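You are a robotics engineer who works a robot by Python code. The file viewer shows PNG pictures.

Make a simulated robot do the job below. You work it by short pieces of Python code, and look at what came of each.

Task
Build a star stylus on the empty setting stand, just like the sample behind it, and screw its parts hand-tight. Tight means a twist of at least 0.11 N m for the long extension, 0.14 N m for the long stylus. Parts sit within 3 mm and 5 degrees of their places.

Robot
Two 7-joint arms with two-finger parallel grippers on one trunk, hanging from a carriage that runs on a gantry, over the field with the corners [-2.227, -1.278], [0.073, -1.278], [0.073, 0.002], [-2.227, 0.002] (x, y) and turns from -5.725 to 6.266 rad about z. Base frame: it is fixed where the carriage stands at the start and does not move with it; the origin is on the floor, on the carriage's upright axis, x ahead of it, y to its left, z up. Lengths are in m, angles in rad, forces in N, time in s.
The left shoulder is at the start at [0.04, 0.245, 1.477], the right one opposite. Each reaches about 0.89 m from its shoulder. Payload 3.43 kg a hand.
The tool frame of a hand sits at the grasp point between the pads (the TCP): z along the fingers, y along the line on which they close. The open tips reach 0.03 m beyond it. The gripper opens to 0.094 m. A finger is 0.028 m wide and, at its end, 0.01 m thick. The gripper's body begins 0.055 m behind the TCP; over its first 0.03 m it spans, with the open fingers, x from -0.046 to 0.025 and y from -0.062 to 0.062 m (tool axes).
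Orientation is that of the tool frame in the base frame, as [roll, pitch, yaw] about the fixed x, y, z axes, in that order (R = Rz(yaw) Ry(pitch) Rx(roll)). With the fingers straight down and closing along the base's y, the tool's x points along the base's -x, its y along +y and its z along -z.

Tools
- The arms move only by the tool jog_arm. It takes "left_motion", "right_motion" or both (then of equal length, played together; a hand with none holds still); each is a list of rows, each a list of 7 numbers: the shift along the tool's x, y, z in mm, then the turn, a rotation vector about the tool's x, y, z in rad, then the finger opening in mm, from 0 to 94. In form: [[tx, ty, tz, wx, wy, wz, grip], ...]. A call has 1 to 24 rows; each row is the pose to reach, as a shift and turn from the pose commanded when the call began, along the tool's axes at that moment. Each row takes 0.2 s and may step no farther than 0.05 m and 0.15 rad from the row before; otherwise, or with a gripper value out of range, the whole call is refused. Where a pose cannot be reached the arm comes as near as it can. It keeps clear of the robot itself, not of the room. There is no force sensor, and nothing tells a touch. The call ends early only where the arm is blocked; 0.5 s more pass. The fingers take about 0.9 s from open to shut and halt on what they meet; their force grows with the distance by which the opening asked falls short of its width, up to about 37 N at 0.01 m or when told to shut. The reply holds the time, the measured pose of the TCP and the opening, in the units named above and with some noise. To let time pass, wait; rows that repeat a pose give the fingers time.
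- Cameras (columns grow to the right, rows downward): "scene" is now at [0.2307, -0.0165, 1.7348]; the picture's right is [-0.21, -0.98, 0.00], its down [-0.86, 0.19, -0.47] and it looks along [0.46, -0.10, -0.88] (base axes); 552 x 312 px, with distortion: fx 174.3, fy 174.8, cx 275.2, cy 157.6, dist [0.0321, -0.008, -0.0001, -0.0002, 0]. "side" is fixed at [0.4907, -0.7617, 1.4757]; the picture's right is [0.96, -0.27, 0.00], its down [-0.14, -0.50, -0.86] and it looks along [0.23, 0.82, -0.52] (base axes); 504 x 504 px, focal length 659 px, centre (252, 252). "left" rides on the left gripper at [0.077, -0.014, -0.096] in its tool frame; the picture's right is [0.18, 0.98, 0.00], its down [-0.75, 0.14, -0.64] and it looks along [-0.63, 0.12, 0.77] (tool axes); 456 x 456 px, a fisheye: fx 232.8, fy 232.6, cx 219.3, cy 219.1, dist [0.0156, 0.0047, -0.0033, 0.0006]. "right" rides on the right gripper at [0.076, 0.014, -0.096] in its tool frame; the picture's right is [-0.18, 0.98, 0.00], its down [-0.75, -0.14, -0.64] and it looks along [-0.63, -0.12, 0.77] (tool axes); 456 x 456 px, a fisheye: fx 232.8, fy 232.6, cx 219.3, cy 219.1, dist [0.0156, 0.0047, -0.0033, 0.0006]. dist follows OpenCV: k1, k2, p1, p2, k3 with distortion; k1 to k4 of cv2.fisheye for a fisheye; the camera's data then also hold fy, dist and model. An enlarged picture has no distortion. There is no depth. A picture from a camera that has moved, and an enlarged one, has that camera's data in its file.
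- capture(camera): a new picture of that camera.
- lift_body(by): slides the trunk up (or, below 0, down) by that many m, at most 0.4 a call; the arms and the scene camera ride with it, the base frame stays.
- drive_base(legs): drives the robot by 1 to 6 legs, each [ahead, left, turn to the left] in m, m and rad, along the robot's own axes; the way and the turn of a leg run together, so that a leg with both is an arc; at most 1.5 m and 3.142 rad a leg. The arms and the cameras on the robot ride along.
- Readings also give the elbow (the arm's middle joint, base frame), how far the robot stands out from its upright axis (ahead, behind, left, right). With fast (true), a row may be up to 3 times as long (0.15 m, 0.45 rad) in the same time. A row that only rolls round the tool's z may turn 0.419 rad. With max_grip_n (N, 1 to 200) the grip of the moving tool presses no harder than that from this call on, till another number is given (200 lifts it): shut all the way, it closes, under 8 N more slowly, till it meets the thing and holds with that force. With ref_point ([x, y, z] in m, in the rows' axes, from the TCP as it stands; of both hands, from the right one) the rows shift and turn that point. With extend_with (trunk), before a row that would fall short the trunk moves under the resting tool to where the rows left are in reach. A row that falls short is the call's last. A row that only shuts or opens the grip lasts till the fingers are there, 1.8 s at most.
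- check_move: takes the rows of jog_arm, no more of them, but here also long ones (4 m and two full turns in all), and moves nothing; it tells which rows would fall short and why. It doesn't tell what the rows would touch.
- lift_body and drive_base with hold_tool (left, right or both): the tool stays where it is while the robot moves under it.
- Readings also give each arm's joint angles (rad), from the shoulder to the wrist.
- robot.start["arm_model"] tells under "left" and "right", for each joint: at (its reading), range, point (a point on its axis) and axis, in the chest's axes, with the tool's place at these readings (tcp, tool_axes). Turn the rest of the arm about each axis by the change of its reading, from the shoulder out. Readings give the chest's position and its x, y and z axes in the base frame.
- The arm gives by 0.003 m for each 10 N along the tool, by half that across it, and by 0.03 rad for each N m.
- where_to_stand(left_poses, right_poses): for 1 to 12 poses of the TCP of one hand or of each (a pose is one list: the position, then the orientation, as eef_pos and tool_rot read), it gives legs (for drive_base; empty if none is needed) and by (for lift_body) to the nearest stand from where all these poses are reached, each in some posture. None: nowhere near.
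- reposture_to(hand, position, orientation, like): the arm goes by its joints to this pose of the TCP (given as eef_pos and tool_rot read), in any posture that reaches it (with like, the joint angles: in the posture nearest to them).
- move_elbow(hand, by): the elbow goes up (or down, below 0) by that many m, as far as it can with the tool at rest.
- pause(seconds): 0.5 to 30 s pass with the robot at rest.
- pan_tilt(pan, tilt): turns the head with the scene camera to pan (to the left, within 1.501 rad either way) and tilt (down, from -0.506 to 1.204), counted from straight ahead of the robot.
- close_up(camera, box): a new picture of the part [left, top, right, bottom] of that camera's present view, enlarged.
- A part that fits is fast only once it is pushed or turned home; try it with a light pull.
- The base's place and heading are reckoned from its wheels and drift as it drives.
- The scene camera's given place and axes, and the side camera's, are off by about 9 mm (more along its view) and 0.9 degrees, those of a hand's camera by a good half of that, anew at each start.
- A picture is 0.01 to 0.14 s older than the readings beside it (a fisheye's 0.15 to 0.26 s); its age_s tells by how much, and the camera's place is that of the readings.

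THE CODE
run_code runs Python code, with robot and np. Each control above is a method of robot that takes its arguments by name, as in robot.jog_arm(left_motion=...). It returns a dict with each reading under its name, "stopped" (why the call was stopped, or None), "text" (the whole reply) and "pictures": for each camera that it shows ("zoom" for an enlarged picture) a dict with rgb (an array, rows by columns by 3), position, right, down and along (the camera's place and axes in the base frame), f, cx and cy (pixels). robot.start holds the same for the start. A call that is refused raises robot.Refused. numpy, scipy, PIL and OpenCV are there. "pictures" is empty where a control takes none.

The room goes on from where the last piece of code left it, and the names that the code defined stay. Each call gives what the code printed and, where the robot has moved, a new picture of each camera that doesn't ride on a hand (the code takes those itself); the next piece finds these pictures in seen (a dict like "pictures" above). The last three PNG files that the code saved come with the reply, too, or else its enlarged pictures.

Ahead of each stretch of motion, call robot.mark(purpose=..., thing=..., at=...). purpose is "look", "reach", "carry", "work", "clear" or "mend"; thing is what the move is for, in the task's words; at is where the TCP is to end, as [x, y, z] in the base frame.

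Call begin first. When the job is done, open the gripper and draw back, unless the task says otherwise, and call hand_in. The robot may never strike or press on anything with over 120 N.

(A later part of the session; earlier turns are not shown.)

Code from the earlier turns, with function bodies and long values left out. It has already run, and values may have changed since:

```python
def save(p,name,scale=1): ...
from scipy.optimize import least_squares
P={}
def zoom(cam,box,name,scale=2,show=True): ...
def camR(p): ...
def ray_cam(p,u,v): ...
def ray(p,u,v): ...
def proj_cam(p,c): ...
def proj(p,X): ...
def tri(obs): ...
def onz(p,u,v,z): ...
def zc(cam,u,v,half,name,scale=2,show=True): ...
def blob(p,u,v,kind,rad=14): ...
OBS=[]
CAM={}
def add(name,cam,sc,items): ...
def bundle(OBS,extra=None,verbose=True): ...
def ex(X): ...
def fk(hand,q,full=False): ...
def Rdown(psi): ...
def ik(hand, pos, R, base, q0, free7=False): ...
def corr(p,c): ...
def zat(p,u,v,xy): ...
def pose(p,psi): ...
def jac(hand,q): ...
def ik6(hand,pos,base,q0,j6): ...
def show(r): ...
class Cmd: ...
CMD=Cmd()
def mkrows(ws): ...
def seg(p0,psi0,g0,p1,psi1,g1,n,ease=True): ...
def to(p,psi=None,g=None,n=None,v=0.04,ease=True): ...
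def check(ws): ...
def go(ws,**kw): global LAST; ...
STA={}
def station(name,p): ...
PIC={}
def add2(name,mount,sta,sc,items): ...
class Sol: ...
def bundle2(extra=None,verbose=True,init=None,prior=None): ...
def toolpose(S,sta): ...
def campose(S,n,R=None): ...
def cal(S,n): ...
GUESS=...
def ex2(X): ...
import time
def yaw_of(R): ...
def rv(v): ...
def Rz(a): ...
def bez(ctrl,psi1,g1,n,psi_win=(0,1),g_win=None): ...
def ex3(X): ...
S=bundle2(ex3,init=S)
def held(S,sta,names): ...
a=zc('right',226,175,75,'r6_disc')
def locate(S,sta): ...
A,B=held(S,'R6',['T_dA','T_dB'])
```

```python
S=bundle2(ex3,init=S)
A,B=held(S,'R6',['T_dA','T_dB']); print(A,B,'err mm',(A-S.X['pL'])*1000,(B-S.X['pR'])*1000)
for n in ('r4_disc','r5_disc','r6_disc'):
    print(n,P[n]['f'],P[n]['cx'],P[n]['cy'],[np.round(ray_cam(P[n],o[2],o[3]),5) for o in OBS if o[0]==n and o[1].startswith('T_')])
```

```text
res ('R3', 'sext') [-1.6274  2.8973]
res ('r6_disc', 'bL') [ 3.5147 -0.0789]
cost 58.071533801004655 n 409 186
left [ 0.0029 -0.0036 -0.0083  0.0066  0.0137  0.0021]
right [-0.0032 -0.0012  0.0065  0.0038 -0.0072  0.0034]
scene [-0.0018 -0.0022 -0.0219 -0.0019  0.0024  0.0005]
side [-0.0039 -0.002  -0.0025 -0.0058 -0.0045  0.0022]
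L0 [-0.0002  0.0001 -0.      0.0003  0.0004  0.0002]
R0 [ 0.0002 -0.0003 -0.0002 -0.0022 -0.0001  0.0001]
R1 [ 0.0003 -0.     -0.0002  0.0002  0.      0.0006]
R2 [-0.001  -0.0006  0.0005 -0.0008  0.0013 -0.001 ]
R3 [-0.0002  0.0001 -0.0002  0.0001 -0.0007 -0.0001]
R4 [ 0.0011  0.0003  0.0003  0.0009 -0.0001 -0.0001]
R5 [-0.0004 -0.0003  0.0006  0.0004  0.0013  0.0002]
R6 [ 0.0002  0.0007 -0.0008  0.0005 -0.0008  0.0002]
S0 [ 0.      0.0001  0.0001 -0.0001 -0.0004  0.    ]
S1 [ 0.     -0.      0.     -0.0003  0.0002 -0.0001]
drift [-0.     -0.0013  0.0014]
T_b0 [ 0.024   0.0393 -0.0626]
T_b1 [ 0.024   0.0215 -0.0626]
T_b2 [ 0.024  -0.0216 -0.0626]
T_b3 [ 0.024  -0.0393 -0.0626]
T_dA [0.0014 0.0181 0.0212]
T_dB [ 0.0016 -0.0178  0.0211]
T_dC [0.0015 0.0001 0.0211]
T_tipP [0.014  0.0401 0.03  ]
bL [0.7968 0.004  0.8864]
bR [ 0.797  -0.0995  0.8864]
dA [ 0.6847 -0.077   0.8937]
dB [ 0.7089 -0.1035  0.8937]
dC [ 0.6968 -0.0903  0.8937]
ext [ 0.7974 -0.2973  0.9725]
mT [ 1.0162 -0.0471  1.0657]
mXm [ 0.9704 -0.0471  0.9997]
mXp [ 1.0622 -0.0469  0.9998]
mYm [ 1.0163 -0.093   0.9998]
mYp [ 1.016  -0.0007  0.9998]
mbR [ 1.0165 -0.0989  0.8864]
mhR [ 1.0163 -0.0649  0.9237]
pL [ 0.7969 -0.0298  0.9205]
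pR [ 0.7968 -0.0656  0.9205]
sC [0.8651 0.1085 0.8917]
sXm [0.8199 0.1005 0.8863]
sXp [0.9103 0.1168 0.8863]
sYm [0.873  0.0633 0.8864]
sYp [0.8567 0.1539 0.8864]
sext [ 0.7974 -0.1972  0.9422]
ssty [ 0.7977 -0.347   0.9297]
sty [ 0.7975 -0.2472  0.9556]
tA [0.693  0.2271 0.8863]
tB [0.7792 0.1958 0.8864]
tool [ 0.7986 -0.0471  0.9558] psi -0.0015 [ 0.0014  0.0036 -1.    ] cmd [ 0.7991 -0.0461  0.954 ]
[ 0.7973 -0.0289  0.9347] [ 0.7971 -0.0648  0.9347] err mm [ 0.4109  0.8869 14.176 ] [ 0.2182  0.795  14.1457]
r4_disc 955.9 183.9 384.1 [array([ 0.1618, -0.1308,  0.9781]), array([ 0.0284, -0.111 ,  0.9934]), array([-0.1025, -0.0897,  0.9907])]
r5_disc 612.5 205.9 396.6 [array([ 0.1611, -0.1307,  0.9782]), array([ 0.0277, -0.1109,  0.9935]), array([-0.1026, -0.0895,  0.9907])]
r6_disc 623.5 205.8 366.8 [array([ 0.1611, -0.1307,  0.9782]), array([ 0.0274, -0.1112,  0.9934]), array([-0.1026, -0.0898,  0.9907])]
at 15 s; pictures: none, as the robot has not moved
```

```python
LAG={'R1':[0,0,1.],'R2':[-0.17,0.94,0.3],'R3':[0,0,1.],'R5':[-0.85,-0.35,0.3],'R6':[0,0,1.]}
def campose(S,n,R=None):
    mount,sta=PIC[n]; p=P[n]; R=camR(p) if R is None else R; o=np.array(p['position'],float)
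    c=S.M[mount]; o=o+R@c[:3]; R=R@rv(c[3:])
    if mount!='side' and sta in S.S:
        c=S.S[sta]; piv=STA[sta][0] if sta in STA else np.array(p['position']); Q=rv(c[3:]); o=piv+c[:3]+Q@(o-piv); R=Q@R
    if mount=='side' or sta in('R0','L0','S0'):
        Q=Rz(S.D[2]); o=Q@o+[S.D[0],S.D[1],0]; R=Q@R
    return o,R
# pictures of the hand camera taken with a lag get their own station, tied loosely to the resting one
for sta in LAG:
    STA[sta+'h']=STA[sta]
    for n in PIC:
        if PIC[n]==('right',sta): PIC[n]=('right',sta+'h')
import inspect
def bundle3(extra=None,verbose=True,init=None,showX=True):
    mounts=sorted(set(PIC[o[0]][0] for o in OBS)); stas=set(PIC[o[0]][1] for o in OBS if PIC[o[0]][1])
    stas=sorted(stas|set(s[:-1] for s in stas if s.endswith('h'))); pts=sorted(set(o[1] for o in OBS))
    x0=[]
    for m in mounts: x0+=list(init.M[m])
    for s in stas: x0+=list(init.S.get(s,init.S.get(s[:-1],np.zeros(6)) if s.endswith('h') else np.zeros(6)))
    x0+=list(init.D)
    for p in pts:
        if p in init.X: x0+=list(init.X[p])
        elif p in GUESS: x0+=list(GUESS[p])
        else: x0+=list(tri([(P[o[0]],o[2],o[3]) for o in OBS if o[1]==p])[0])
    def un(x):
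        S=Sol(); i=0; S.M={};S.S={};S.X={}
        for m in mounts: S.M[m]=x[i:i+6]; i+=6
        for s in stas: S.S[s]=x[i:i+6]; i+=6
        S.D=x[i:i+3]; i+=3
        for p in pts: S.X[p]=x[i:i+3]; i+=3
        return S
    byp={}
    for o in OBS: byp.setdefault(o[0],[]).append(o)
    CR={n:camR(P[n]) for n in byp}; UV={n:np.array([[o[2],o[3],o[4]] for o in byp[n]]) for n in byp}
    def res(x):
        S=un(x); r=[]
        for n,ob in byp.items():
            o,Rc=campose(S,n,CR[n]); sta=PIC[n][1]
            if any(q[1].startswith('T_') for q in ob): tp,tR=toolpose(S,sta)
            W=np.array([tp+tR@S.X[q[1]] if q[1].startswith('T_') else S.X[q[1]] for q in ob])
            r.append(((proj_cam(P[n],(W-o)@Rc)-UV[n][:,:2])/UV[n][:,2:]).ravel())
        for m,c in S.M.items():
            k=1 if m in('side','scene') else .55
            r.append(np.r_[c[:3]/(np.array([.005,.005,.008])*k),c[3:]/(0.009*k)])
        for s,c in S.S.items():
            if s.endswith('h'):
                d=c-S.S[s[:-1]]; u=np.array(LAG[s[:-1]]); u=u/np.linalg.norm(u); a=d[:3]@u
                r.append(np.r_[(a-0.0005)/0.0008,(d[:3]-a*u)/0.00015,d[3:]/0.0005])
            else: r.append(np.r_[c[:3]/0.0007,c[3:]/0.0013])
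        r.append(S.D/np.array([.002,.002,.003]))
        if extra: r.append(np.array(extra(S.X)))
        return np.concatenate(r)
    s=least_squares(res,np.array(x0,float),loss='soft_l1',f_scale=1.5,x_scale=0.001,max_nfev=25)
    S=un(s.x); rr=res(s.x); i=0
    for n,ob in byp.items():
        for o in ob:
            if verbose and np.hypot(*rr[i:i+2])>2.2: print('res',o[:2],rr[i:i+2])
            i+=2
    if verbose:
        print('cost',s.cost,'n',len(rr),len(s.x))
        for m in S.M: print(m,S.M[m])
        for m in S.S:
            if m.endswith('h'): print(m,'lag mm',(S.S[m]-S.S[m[:-1]])[:3]*1000)
        if showX:
            for p in S.X: print(p,S.X[p])
    return S
S=bundle3(ex3,init=S)
A,B=held(S,'R6',['T_dA','T_dB']); print(A,B,'err mm',(A-S.X['pL'])*1000,(B-S.X['pR'])*1000)
```

```text
res ('l_disc', 'pR') [-0.7081  2.1298]
res ('R3', 'sext') [-1.1473  2.4407]
cost 48.035516155668134 n 444 216
left [ 0.0026 -0.0033 -0.0087  0.0065  0.0143  0.0023]
right [-0.0032 -0.0012  0.0063  0.0033 -0.0073  0.0035]
scene [-0.0018 -0.0024 -0.0223 -0.0019  0.0024  0.0007]
side [-0.0042 -0.0023 -0.0028 -0.0058 -0.004   0.0023]
R1h lag mm [ 0.0145 -0.0064  0.1238]
R2h lag mm [-0.039  -0.42   -0.1583]
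R3h lag mm [-0.0263 -0.006   0.3112]
R5h lag mm [-0.5589 -0.2826  0.1426]
R6h lag mm [-0.0575  0.0985  1.1681]
T_b0 [ 0.0241  0.0393 -0.0628]
T_b1 [ 0.0241  0.0215 -0.0628]
T_b2 [ 0.0241 -0.0216 -0.0628]
T_b3 [ 0.0241 -0.0393 -0.0628]
T_dA [0.0014 0.0181 0.021 ]
T_dB [ 0.0015 -0.0178  0.021 ]
T_dC [0.0015 0.0001 0.021 ]
T_tipP [0.0141 0.0401 0.03  ]
bL [0.7968 0.004  0.8867]
bR [ 0.797  -0.0997  0.8867]
dA [ 0.6846 -0.0772  0.894 ]
dB [ 0.7088 -0.1037  0.894 ]
dC [ 0.6967 -0.0904  0.894 ]
ext [ 0.7972 -0.2974  0.9728]
mT [ 1.0162 -0.0473  1.066 ]
mXm [ 0.9704 -0.0473  1.    ]
mXp [ 1.0623 -0.0471  1.0001]
mYm [ 1.0163 -0.0933  1.0001]
mYp [ 1.016  -0.001   1.0001]
mbR [ 1.0165 -0.0992  0.8867]
mhR [ 1.0163 -0.0651  0.924 ]
pL [ 0.7969 -0.0299  0.9208]
pR [ 0.7968 -0.0657  0.9208]
sC [0.8651 0.1084 0.892 ]
sXm [0.8199 0.1004 0.8865]
sXp [0.9104 0.1167 0.8866]
sYm [0.873  0.0632 0.8866]
sYp [0.8568 0.1538 0.8866]
sext [ 0.7972 -0.1974  0.9424]
ssty [ 0.7975 -0.3472  0.9299]
sty [ 0.7973 -0.2473  0.9558]
tA [0.6931 0.227  0.8865]
tB [0.7793 0.1958 0.8866]
tool [ 0.7985 -0.0471  0.9558] psi -0.0015 [ 0.0005  0.0035 -1.    ] cmd [ 0.7991 -0.0461  0.954 ]
[ 0.7971 -0.0289  0.9348] [ 0.797  -0.0648  0.9347] err mm [ 0.2774  1.0224 14.0717] [ 0.2148  0.9405 13.9359]
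at 15 s; pictures: none, as the robot has not moved
```

```python
p=CMD.p+[-0.00025,-0.0009,0]
ws=[(p+[0,0,-dz],CMD.psi,0) for dz in (0.0004,0.002,0.005,0.009,0.0118,0.0122)]
go(ws)
a=zc('right',226,180,78,'r7_disc'); station('R7',a); d=zc('side',327,295,42,'sd7_f')
```

```text
t 16.4 stopped None cmd [ 0.7988 -0.047   0.9418] psi 0.003 dp [ 1.4 -1.   1.3] dr [ 0.002 -0.006 -0.005] grip 0.0536 q [1.482, 1.497, -2.089, 1.393, -0.967, 0.093, 2.552] chest z 1.3876
["right joints allow a turn about the tool's z of: [0.349, -5.585]"]
at 16 s; pictures: scene, side, r7_disc.png, sd7_f.png
```

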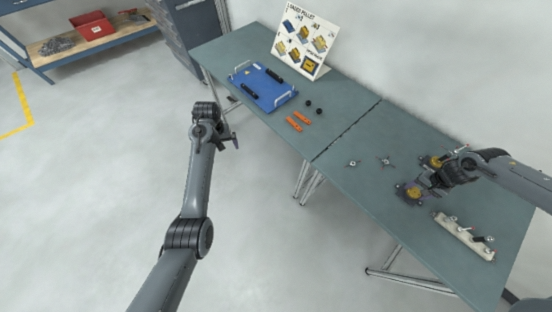

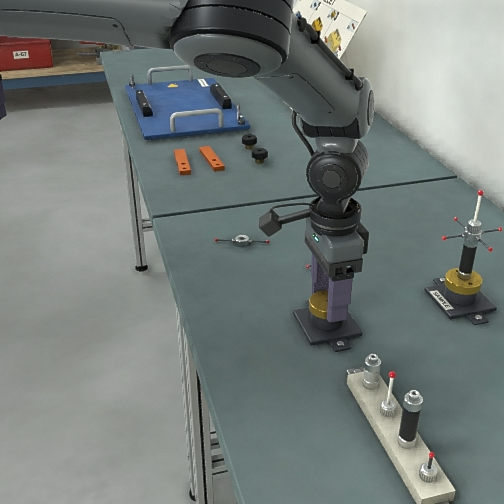

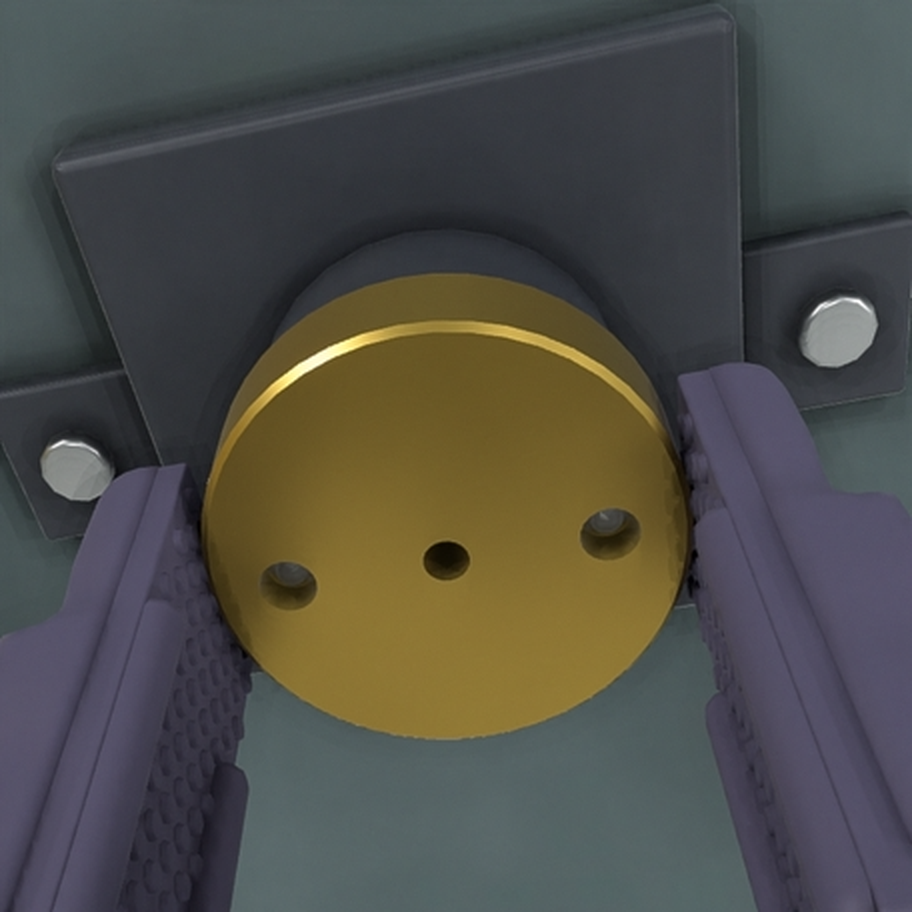

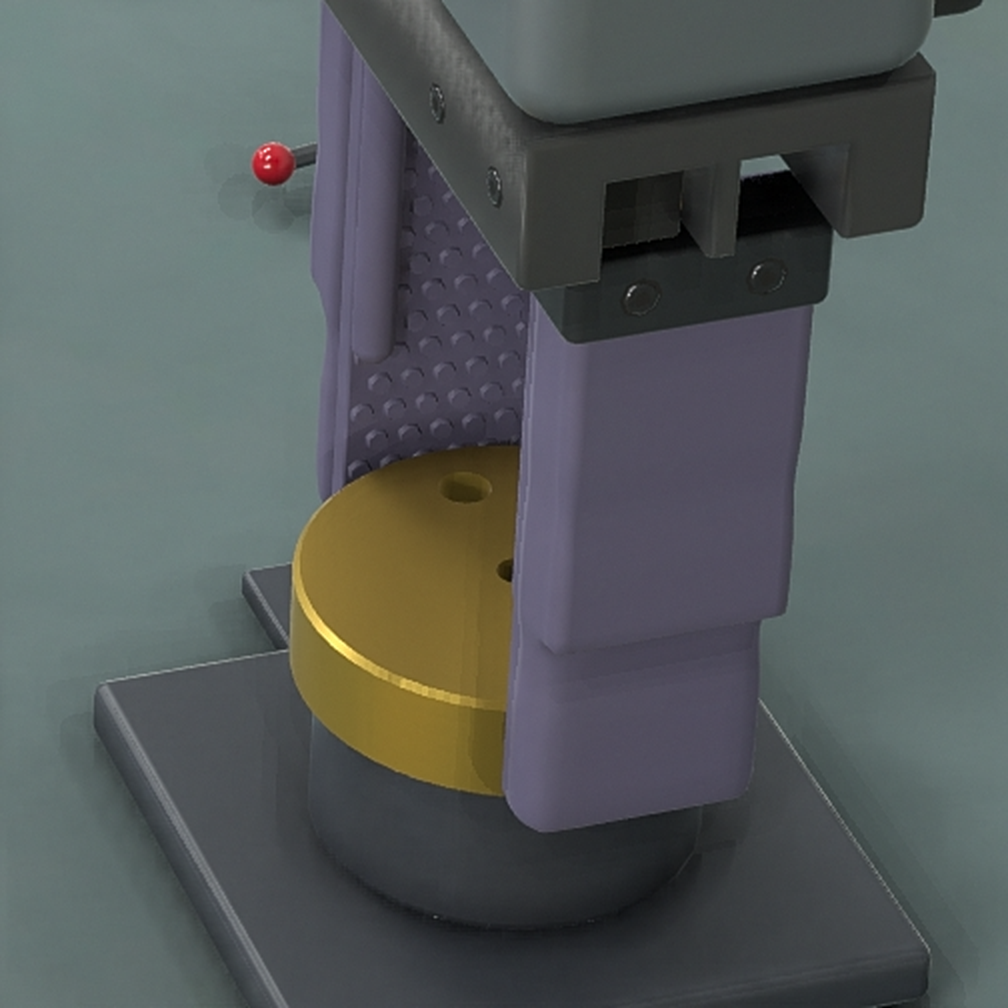

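```python
add2('r7_disc','right','R7',2,[('T_dA',610.5,533.5),('T_dC',446.5,560.5),('T_dB',289,586),('bR',76,471),('bL',840,333)])
add2('sd7_f','side','R7',2,[('T_dA',465.5,487),('T_b3',493.5,187),('T_b2',436.5,103.5)])
locate(S,'R7'); A,B=held(S,'R7',['T_dA','T_dB']); print(A,B,'err mm',(A-S.X['pL'])*1000,(B-S.X['pR'])*1000)
print('z of hole',zat(cal(S,'sd7_f'),465.5/2,487/2,S.X['pL'][:2]),'sample',S.X['mhR'][2])
STAND=0.5*(S.X['pL']+S.X['pR'])
# sizes from the side camera
q=cal(S,'sd_rack'); E=S.X['ext']; Y=S.X['sty']
def zcirc(q,u,v,xy,r):
    # height of a circle's near rim point
    o,d=ray(q,u,v); h=d[:2]/np.linalg.norm(d[:2]); return zat(q,u,v,np.array(xy)-h*r)
def dia(q,u1,v1,u2,v2,X):
    return np.linalg.norm(np.cross(ray(q,u1,v1)[1],ray(q,u2,v2)[1]))*np.linalg.norm(X-q['position'])
de=dia(q,553/2,368/2,767/2,385/2,E-[0,0,.007]); ds=dia(q,276/2,460/2,456/2,470/2,Y-[0,0,.05])
print('ext dia',de,'spigot',dia(q,607/2,322/2,728/2,330/2,E),'stylus head',ds)
print('ext shoulder z',zcirc(q,655/2,436/2,E[:2],de/2-0.001),'ext bottom',zcirc(q,578/2,950/2,E[:2],de/2),'black from/to',zcirc(q,640/2,527/2,E[:2],de/2),zcirc(q,585/2,862/2,E[:2],de/2))
print('stylus head top',zat(q,371/2,435/2,Y[:2]),'knurl top',zcirc(q,365/2,508/2,Y[:2],ds/2),'bottom',zcirc(q,360/2,587/2,Y[:2],ds/2))
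q=cal(S,'sd_samp_top'); M=S.X['mT']
print('sample: hub dia',dia(q,535/2,527/2,742/2,548/2,M-[0,0,.06]),'head top',zat(q,664/2,428/2,M[:2]),'hub top',zcirc(q,635/2,574/2,M[:2],.011),'hub bottom',zcirc(q,620/2,661/2,M[:2],.012),'head bottom',zcirc(q,640/2,562/2,M[:2],.0095))
```

```text
locate R7 [-0.0002  0.0004  0.0007 -0.0001 -0.0012 -0.0001] max res 1.0
tool [ 0.798  -0.0482  0.9452] psi -0.0023 [ 0.006   0.0019 -1.    ] cmd [ 0.7988 -0.047   0.9418]
[ 0.7967 -0.03    0.9243] [ 0.7965 -0.0659  0.9242] err mm [-0.177  -0.0902  3.5087] [-0.2663 -0.1722  3.4298]
z of hole 0.9242590393599125 sample 0.9239662490109322
ext dia 0.019847583772743312 spigot 0.011160504709470947 stylus head 0.01852654226635533
ext shoulder z 0.965254310362362 ext bottom 0.8968607473741151 black from/to 0.954365333844745 0.9090250493011539
stylus head top 0.9095024730740686 knurl top 0.9080281350426416 bottom 0.8968223651142196
sample: hub dia 0.02386262732463193 head top 1.0202303277190683 hub top 1.0059733657944103 hub bottom 0.9944901970310003 head bottom 1.0068825824764707
at 16 s; pictures: none, as the robot has not moved
```

```python
go([(CMD.p+[0,0,-0.0015],CMD.psi,0)])
robot.mark(purpose='clear',thing='gold adapter plate',at=[float(STAND[0]),float(STAND[1]),0.944])
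go([(CMD.p+[0,0,0.003],CMD.psi,68)])
E=S.X['ext']; end=np.array([E[0]+0.001,E[1],1.014])
robot.mark(purpose='reach',thing='long extension',at=[float(E[0]),float(E[1]),0.956])
ws=bez([CMD.p+[0,0,0.13],[E[0],E[1]+0.08,1.06],end],np.pi,42,13,psi_win=(0.16,0.93),g_win=0.3)
ws=[(p,psi,g) for p,psi,g in ws]; ws.append(ws[-1])
for w in ws: print(w)
r=check(ws)
```

```text
t 16.8 stopped None cmd [ 0.7988 -0.047   0.9403] psi 0.003 dp [ 1.5 -0.9  2.6] dr [-0.001 -0.001 -0.007] grip 0.0536 q [1.48, 1.494, -2.089, 1.389, -0.969, 0.096, 2.552] chest z 1.3872
["right joints allow a turn about the tool's z of: [0.349, -5.585]"]
t 17.9 stopped None cmd [ 0.7988 -0.047   0.9433] psi 0.003 dp [-0.2 -0.4 -1. ] dr [-0.003 -0.001 -0.007] grip 0.068 q [1.478, 1.492, -2.087, 1.391, -0.97, 0.093, 2.553] chest z 1.3881
["right joints allow a turn about the tool's z of: [0.349, -5.585]"]
(array([ 0.7988, -0.0476,  0.9562]), np.float64(0.003), 68)
(array([ 0.7988, -0.0508,  0.9744]), np.float64(0.003), 68)
(array([ 0.7987, -0.0594,  0.9959]), np.float64(0.2914620620681928), 68)
(array([ 0.7986, -0.076 ,  1.0168]), np.float64(0.6050077817075328), 42)
(array([ 0.7984, -0.1005,  1.0329]), np.float64(0.9185535013468727), 42)
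(array([ 0.7982, -0.1298,  1.0425]), np.float64(1.2320992209862125), 42)
(array([ 0.798 , -0.161 ,  1.0463]), np.float64(1.5456449406255521), 42)
(array([ 0.7979, -0.192 ,  1.0455]), np.float64(1.8591906602648922), 42)
(array([ 0.7979, -0.2211,  1.0413]), np.float64(2.1727363799042325), 42)
(array([ 0.7979, -0.2471,  1.035 ]), np.float64(2.4862820995435726), 42)
(array([ 0.798 , -0.269 ,  1.0275]), np.float64(2.7998278191829122), 42)
(array([ 0.7981, -0.286 ,  1.02  ]), np.float64(3.1133735388222523), 42)
(array([ 0.7982, -0.2974,  1.014 ]), np.float64(3.141592653589793), 42)
(array([ 0.7982, -0.2974,  1.014 ]), np.float64(3.141592653589793), 42)
every row is in reach
at 18 s; pictures: scene, side
```

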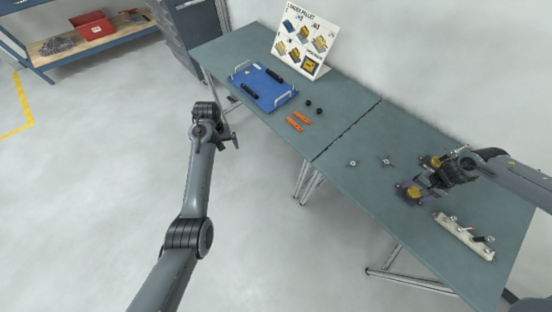

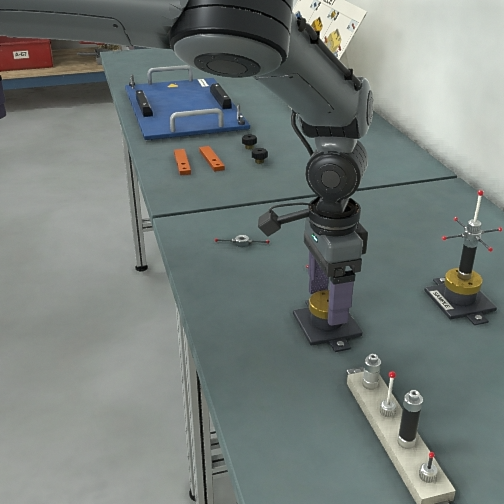

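```python
try:
    go(ws)
    P['R8']=robot.capture(camera='right')['pictures']['right']; save(P['R8'],'R8.png',2); station('R8',P['R8'])
    d=zc('side',327,305,42,'sd8_plate')
except robot.Refused as e: print('refused',e)
```

```text
refused row 3 steps farther than a row can; nothing moved
at 18 s; pictures: scene, side
```

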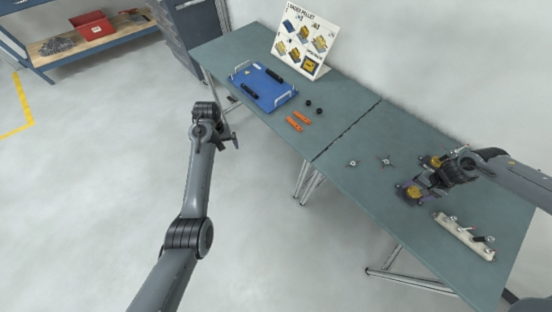

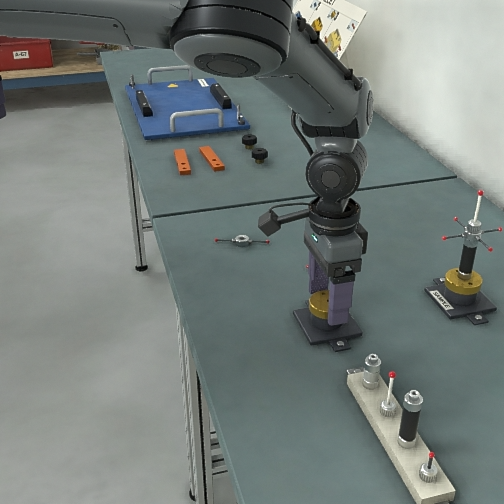

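```python
ws=bez([CMD.p+[0,0,0.13],[E[0],E[1]+0.08,1.06],end],np.pi,42,23,psi_win=(0.03,0.96),g_win=0.3); ws.append(ws[-1])
print(max(abs(a[1]-b[1]) for a,b in zip(ws[:-1],ws[1:])))
go(ws)
P['R8']=robot.capture(camera='right')['pictures']['right']; save(P['R8'],'R8.png',2); station('R8',P['R8'])
d=zc('side',327,305,42,'sd8_plate')
```

```text
0.14673177436137452
t 23.0 stopped None cmd [ 0.7982 -0.2974  1.014 ] psi 3.142 dp [ 0.4 -0.6 -0.5] dr [-0.003  0.002 -0.002] grip 0.0424 q [1.075, 1.946, -1.761, 1.342, -0.963, 0.311, -1.042] chest z 1.3815
["right joints allow a turn about the tool's z of: [4.363, -3.142]"]
at 23 s; pictures: scene, side, R8.png, sd8_plate.png
```

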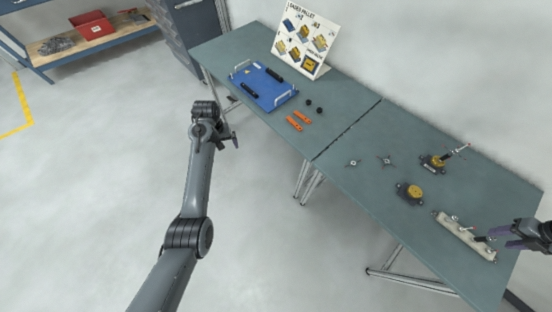

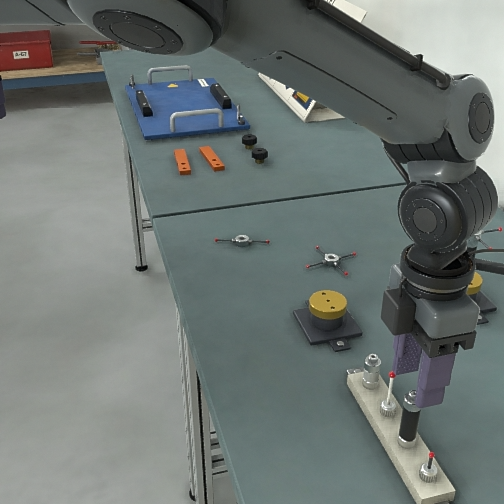

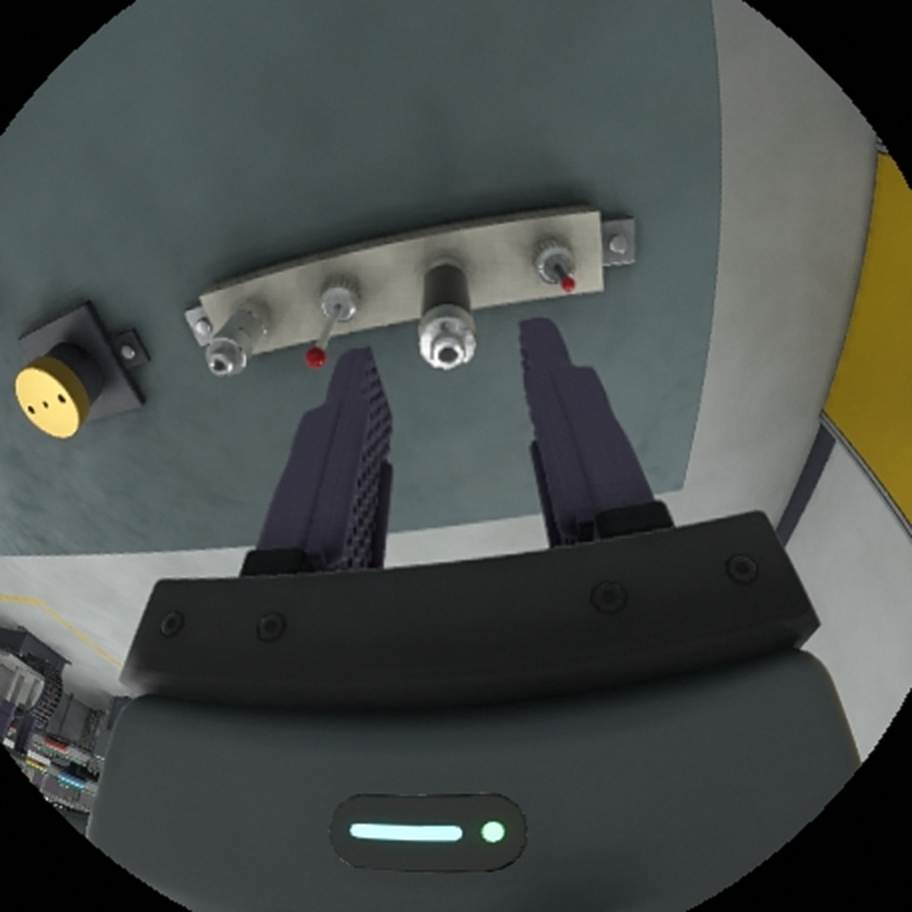

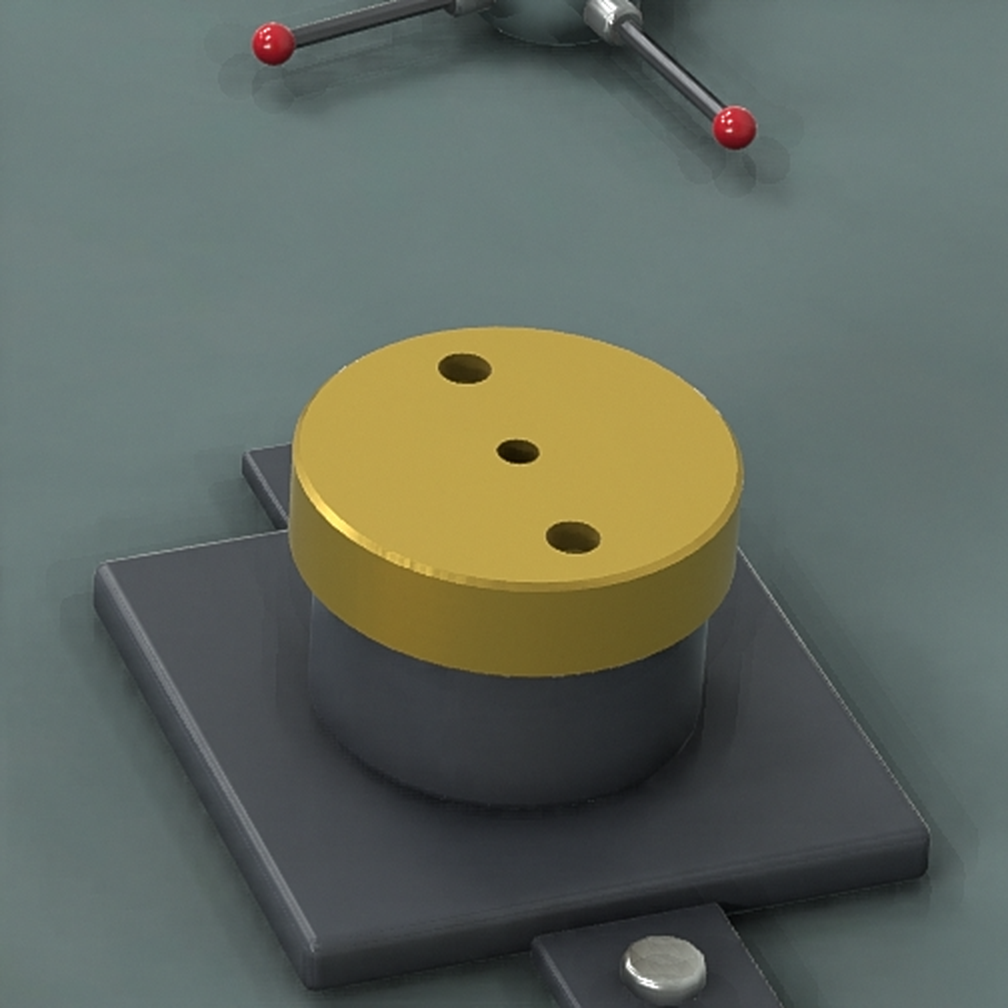

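```python
a=zc('right',222,160,74,'r8_ext'); b=zc('right',66,188,58,'r8_plate'); c=zc('side',418,385,48,'sd8_f')
```

```text
at 23 s; pictures: r8_ext.png, r8_plate.png, sd8_f.png
```

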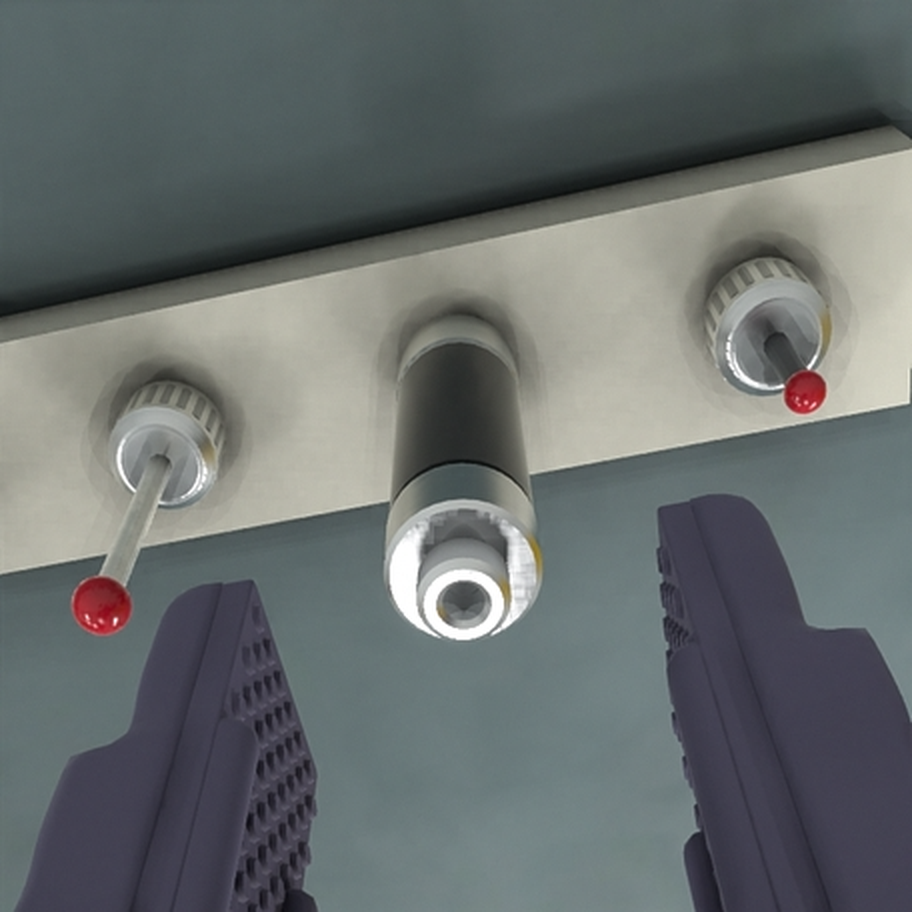

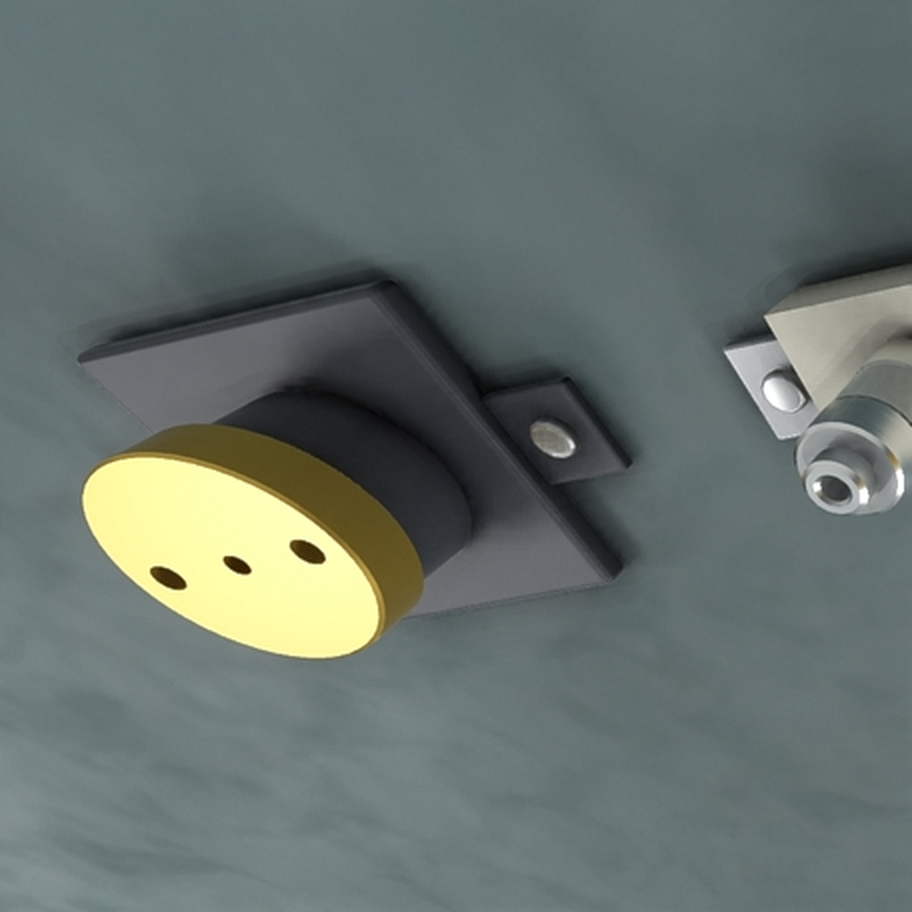

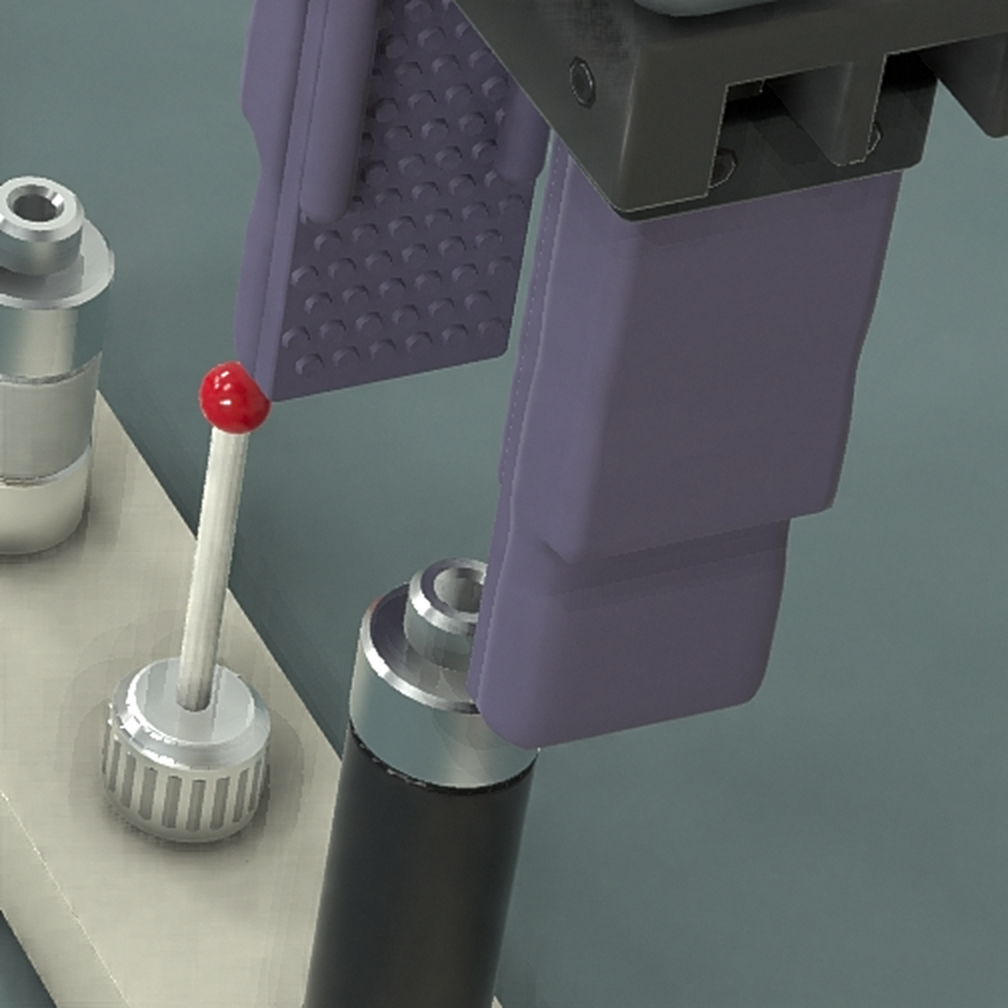

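```python
add2('sd8_plate','side',None,2,[('hA',464.5,368,'dark',20),('hC',518,451,'dark',18),('hB',573,537,'dark',20)])
add2('r8_ext','right','R8',2,[('ext',464,604),('sty',101,605,'red',22),('ssty',804,392,'red',18),('T_f8Mp',253,580),('T_f8Pp',658,506)])
add2('r8_plate','right','R8',2,[('hA',168,577,'dark',16),('hC',237,564,'dark',12),('hB',308,551,'dark',16),('bR',552,440),('sext',831,490)])
add2('sd8_f','side','R8',2,[('T_f8Mm',272,402),('T_f8Mp',505,355),('T_c0',582,81),('sext',33,202)])
GUESS.update(T_f8Mp=[.014,-.0212,.03],T_f8Mm=[-.014,-.0212,.03],T_f8Pp=[.014,.0212,.03],T_c0=[-.024,.0393,-.0628])
def ex4(X):
    r=ex3(X)
    r+=list((X['T_f8Mp']-X['T_f8Mm']*[-1,1,1])/0.0002)+list((X['T_f8Mp']-X['T_f8Pp']*[1,-1,1])/0.0002)+list((X['T_c0']-X['T_b0']*[-1,1,1])/0.0002)
    r+=[(X['T_f8Mp'][2]-0.03)/0.0007,(X['T_f8Mp'][1]+0.0212)/0.001,(X['hA'][2]-X['hB'][2])/0.0001]+list((0.5*(X['hA']+X['hB'])-X['hC'])/0.00005)
    r+=list((X['hC']-0.5*(X['pL']+X['pR']))[:2]/0.0003)+[(X['hC'][2]-X['mhR'][2])/0.0003]
    return r
t=time.time(); S=bundle3(ex4,init=S); print(time.time()-t)
tp,tR=toolpose(S,'R8'); print('tool',tp,yaw_of(tR),tR[:,2],'cmd',CMD.p,'ext-tool',(S.X['ext']-tp)*1000)
```

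```text
res ('l_disc', 'pR') [-1.0745  2.0101]
res ('R3', 'sext') [-1.2055  2.792 ]
cost 61.48876014129685 n 524 249
left [ 0.0026 -0.0028 -0.0093  0.0064  0.0141  0.0021]
right [-0.0032 -0.0008  0.0057  0.0029 -0.008   0.0032]
scene [-0.0018 -0.0025 -0.023  -0.0016  0.0027  0.0007]
side [-0.0046 -0.0031 -0.0036 -0.0061 -0.0036  0.0017]
R1h lag mm [ 0.0165 -0.0233  0.0543]
R2h lag mm [-0.067  -0.4514 -0.163 ]
R3h lag mm [-0.0381 -0.0222  0.2575]
R5h lag mm [-0.657  -0.3268  0.2049]
R6h lag mm [-0.0832  0.0844  1.1145]
T_b0 [ 0.0242  0.0393 -0.0636]
T_b1 [ 0.0242  0.0215 -0.0635]
T_b2 [ 0.0242 -0.0216 -0.0635]
T_b3 [ 0.0242 -0.0393 -0.0636]
T_c0 [-0.0242  0.0392 -0.0636]
T_dA [0.0016 0.018  0.0202]
T_dB [ 0.0015 -0.0179  0.0203]
T_dC [0.0015 0.     0.0203]
T_f8Mm [-0.0135 -0.0219  0.0302]
T_f8Mp [ 0.0135 -0.0219  0.0302]
T_f8Pp [0.0136 0.022  0.0303]
T_tipP [0.0138 0.0402 0.0296]
bL [0.7969 0.0031 0.8877]
bR [ 0.7969 -0.1005  0.8877]
dA [ 0.6847 -0.0779  0.8948]
dB [ 0.7089 -0.1044  0.8948]
dC [ 0.6968 -0.0911  0.8948]
ext [ 0.7975 -0.2979  0.9734]
hA [ 0.7964 -0.0313  0.9255]
hB [ 0.7964 -0.0672  0.9254]
hC [ 0.7964 -0.0492  0.9254]
mT [ 1.0163 -0.0481  1.0671]
mXm [ 0.9705 -0.0481  1.0011]
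mXp [ 1.0625 -0.0479  1.0011]
mYm [ 1.0164 -0.094   1.0011]
mYp [ 1.0162 -0.0017  1.0012]
mbR [ 1.0167 -0.0999  0.8877]
mhR [ 1.0164 -0.066   0.9252]
pL [ 0.7969 -0.0308  0.9218]
pR [ 0.7968 -0.0666  0.9218]
sC [0.8653 0.1077 0.8928]
sXm [0.8201 0.0997 0.8874]
sXp [0.9107 0.116  0.8874]
sYm [0.8732 0.0625 0.8875]
sYp [0.857  0.153  0.8875]
sext [ 0.7972 -0.1979  0.9435]
ssty [ 0.7978 -0.3478  0.9305]
sty [ 0.7974 -0.2481  0.9568]
tA [0.6933 0.2263 0.8874]
tB [0.7795 0.195  0.8875]
35.36381006240845
tool [ 0.7978 -0.2989  1.0147] -3.1405472273596424 [-0.0011 -0.0018 -1.    ] cmd [ 0.7982 -0.2974  1.014 ] ext-tool [ -0.3007   0.9555 -41.3728]
at 23 s; pictures: none, as the robot has not moved
```

```python
end=CMD.p+[-0.0003,0.001,-0.058]
ws=to(end,None,42,n=5); ws[-1]=(end+[0,0,0.0003],CMD.psi,42); ws.append((end,CMD.psi,42))
go(ws)
a=zc('right',222,212,74,'r9_ext'); station('R9',a); c=zc('side',412,410,48,'sd9_f')
P['R9']=robot.capture(camera='right')['pictures']['right']; save(P['R9'],'R9.png',2)
```

```text
t 24.5 stopped None cmd [ 0.7979 -0.2964  0.956 ] psi 3.142 dp [ 0.8 -0.1  0.5] dr [-0.003  0.002 -0.002] grip 0.0424 q [1.087, 1.84, -1.951, 1.278, -0.771, 0.34, -0.962] chest z 1.3815
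["right joints allow a turn about the tool's z of: [4.363, -2.269]"]
at 25 s; pictures: scene, side, r9_ext.png, sd9_f.png, R9.png
```

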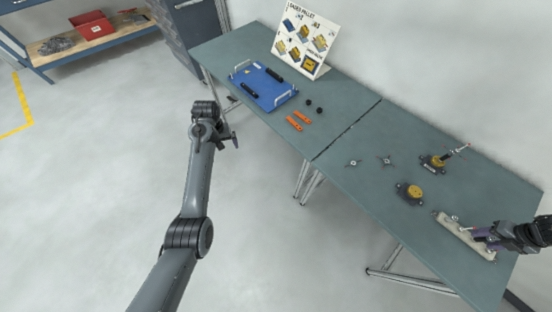

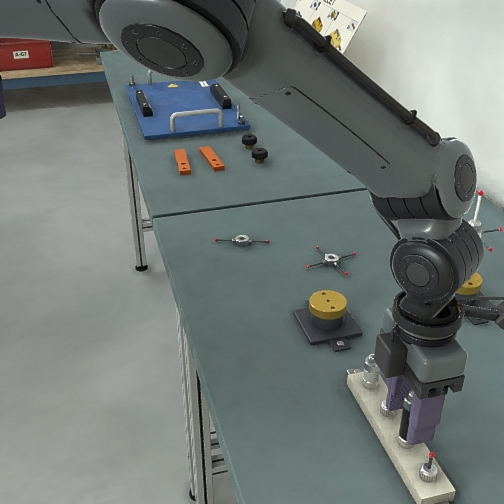

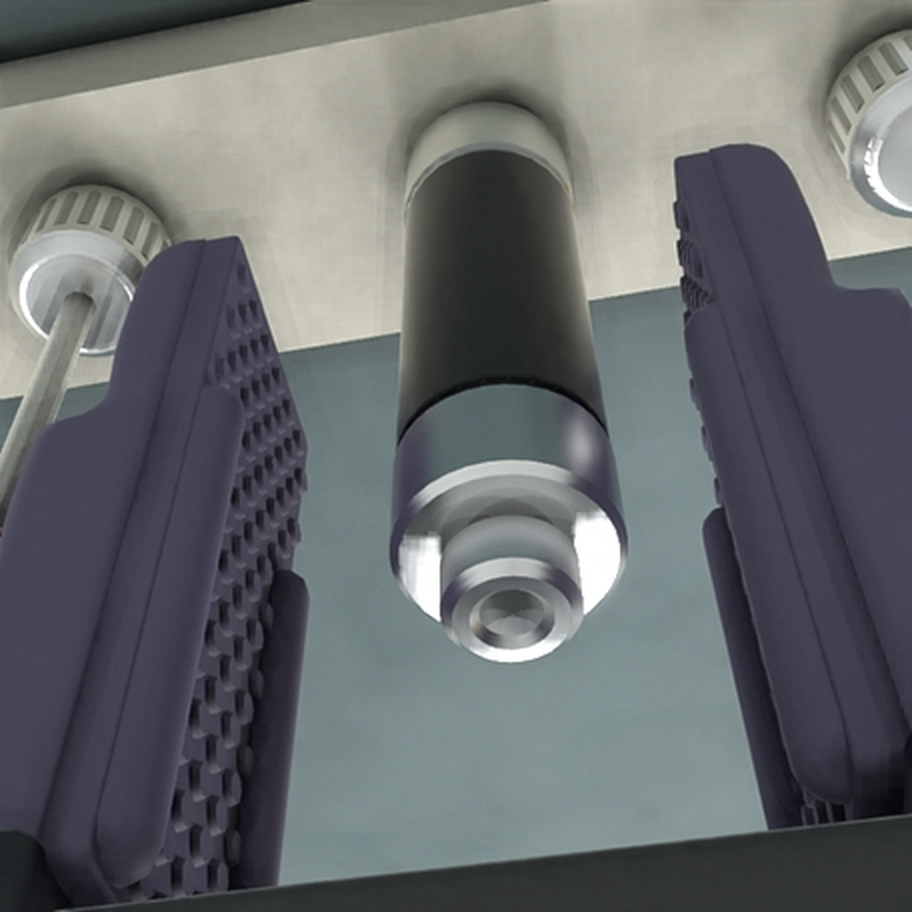

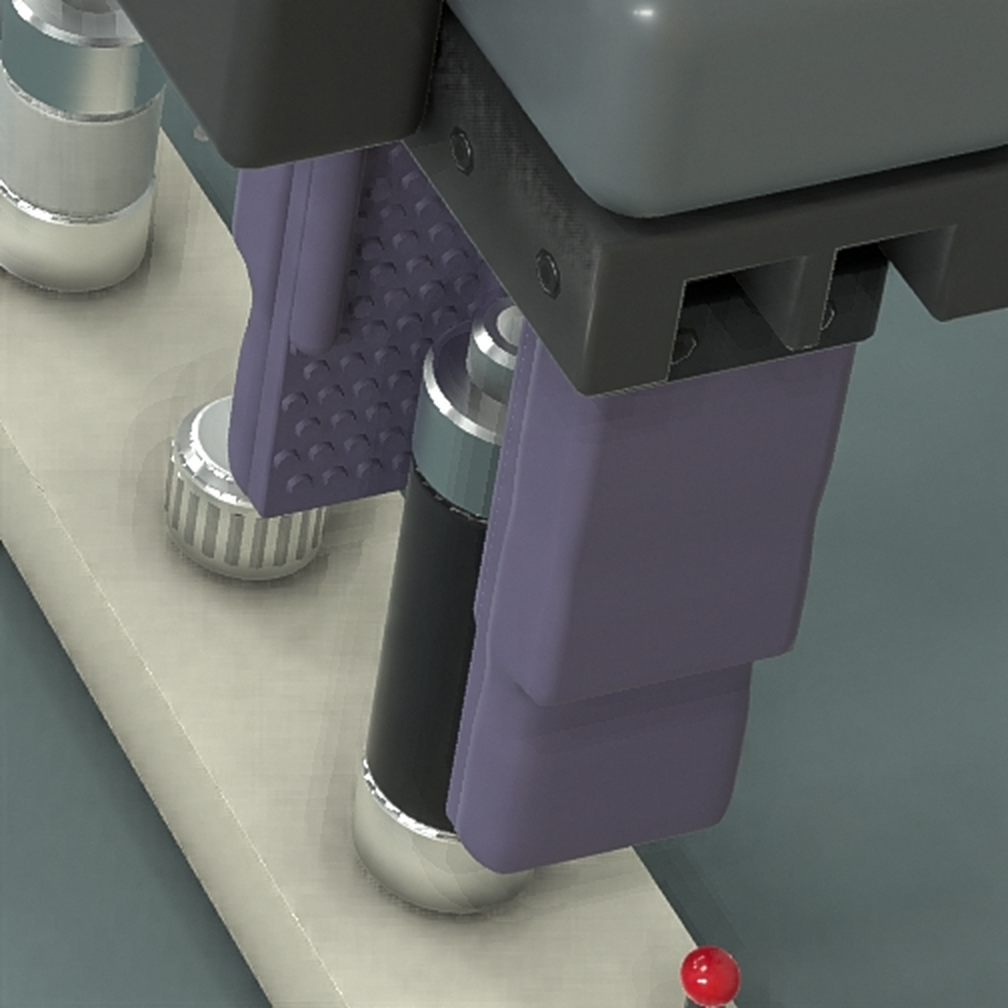

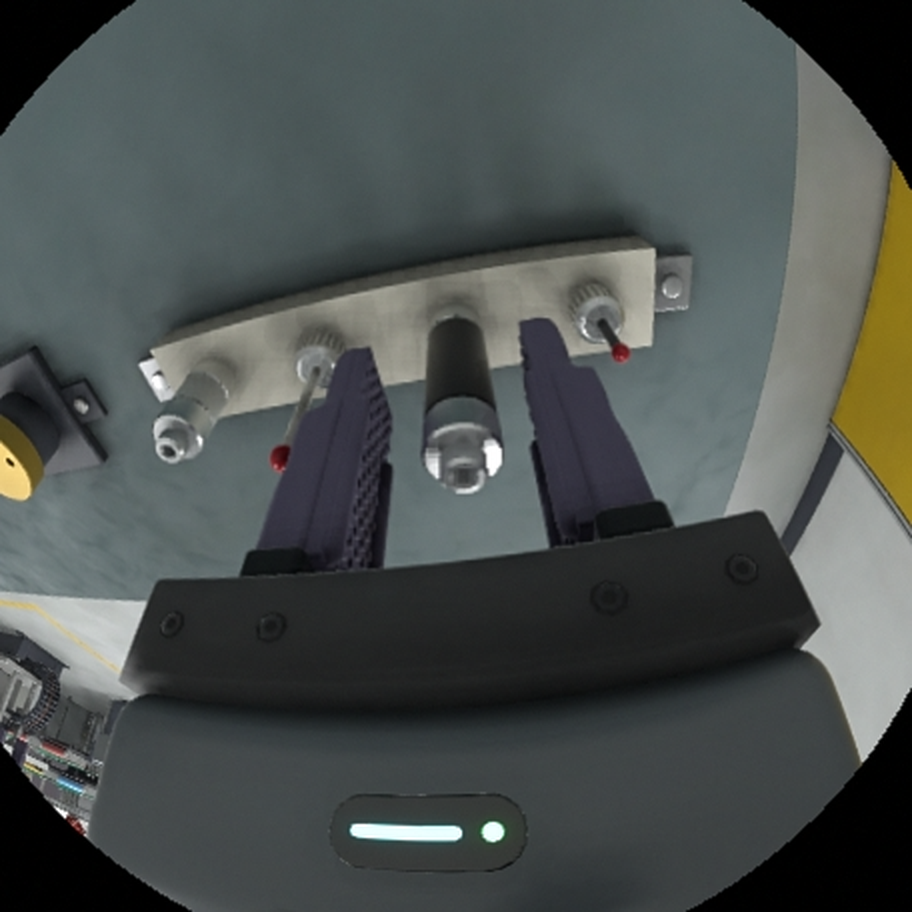

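```python
add2('r9_ext','right','R9',2,[('ext',511,617)])
b=zc('right',310,165,40,'r9_b',show=False); c=zc('right',115,222,45,'r9_c',show=False)
def auto_red(name,sta,pts,mount='right',rad=26):
    PIC[name]=(mount,sta); CAM[name]=mount
    q=cal(S,name)
    for pt in pts:
        u,v=proj(q,S.X[pt])[0]; u2,v2,rr=blob(P[name],u,v,'red',rad); print(name,pt,'pred',np.round([u,v],1),'found',np.round([u2,v2,rr],1))
        OBS.append((name,pt,u2,v2,0.5))
auto_red('r9_b','R9',['ssty'],rad=34)
add2('sd9_f','side','R9',2,[('T_f8Mm',266,516),('T_c0',547,272)])
locate(S,'R9')
tp,tR=toolpose(S,'R9'); print('tool',tp,yaw_of(tR),tR[:,2],'cmd',CMD.p,'ext-tool',(S.X['ext']-tp)*1000)
```

```text
r9_b ssty pred [194.1 311.8] found [201.5 306.6  24.1]
locate R9 [-0.0003  0.001   0.0006  0.0008 -0.0009  0.0001] max res 2.7
tool [ 0.7977 -0.296   0.9576] -3.1414603444895715 [-0.0002 -0.0014 -1.    ] cmd [ 0.7979 -0.2964  0.956 ] ext-tool [-0.1145 -1.8806 15.7976]
at 25 s; pictures: 092_zoom.png, 093_zoom.png
```

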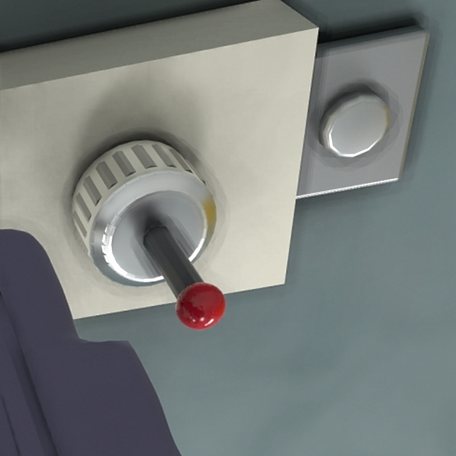

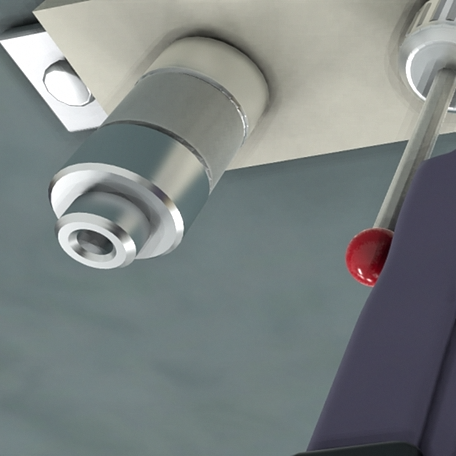

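```python
p=CMD.p+[0,-0.0013,0]
go([(p,CMD.psi,30),(p,CMD.psi,0)],max_grip_n=20)
a=zc('right',222,212,74,'r10_ext'); station('R10',a); c=zc('side',412,410,48,'sd10_f')
```

```text
t 26.2 stopped None cmd [ 0.7979 -0.2977  0.956 ] psi 3.142 dp [-0.  -0.4 -0.1] dr [-0.003  0.002 -0.002] grip 0.0194 q [1.086, 1.841, -1.953, 1.278, -0.77, 0.342, -0.963] chest z 1.3815
["right joints allow a turn about the tool's z of: [4.363, -2.269]"]
at 26 s; pictures: scene, side, r10_ext.png, sd10_f.png
```

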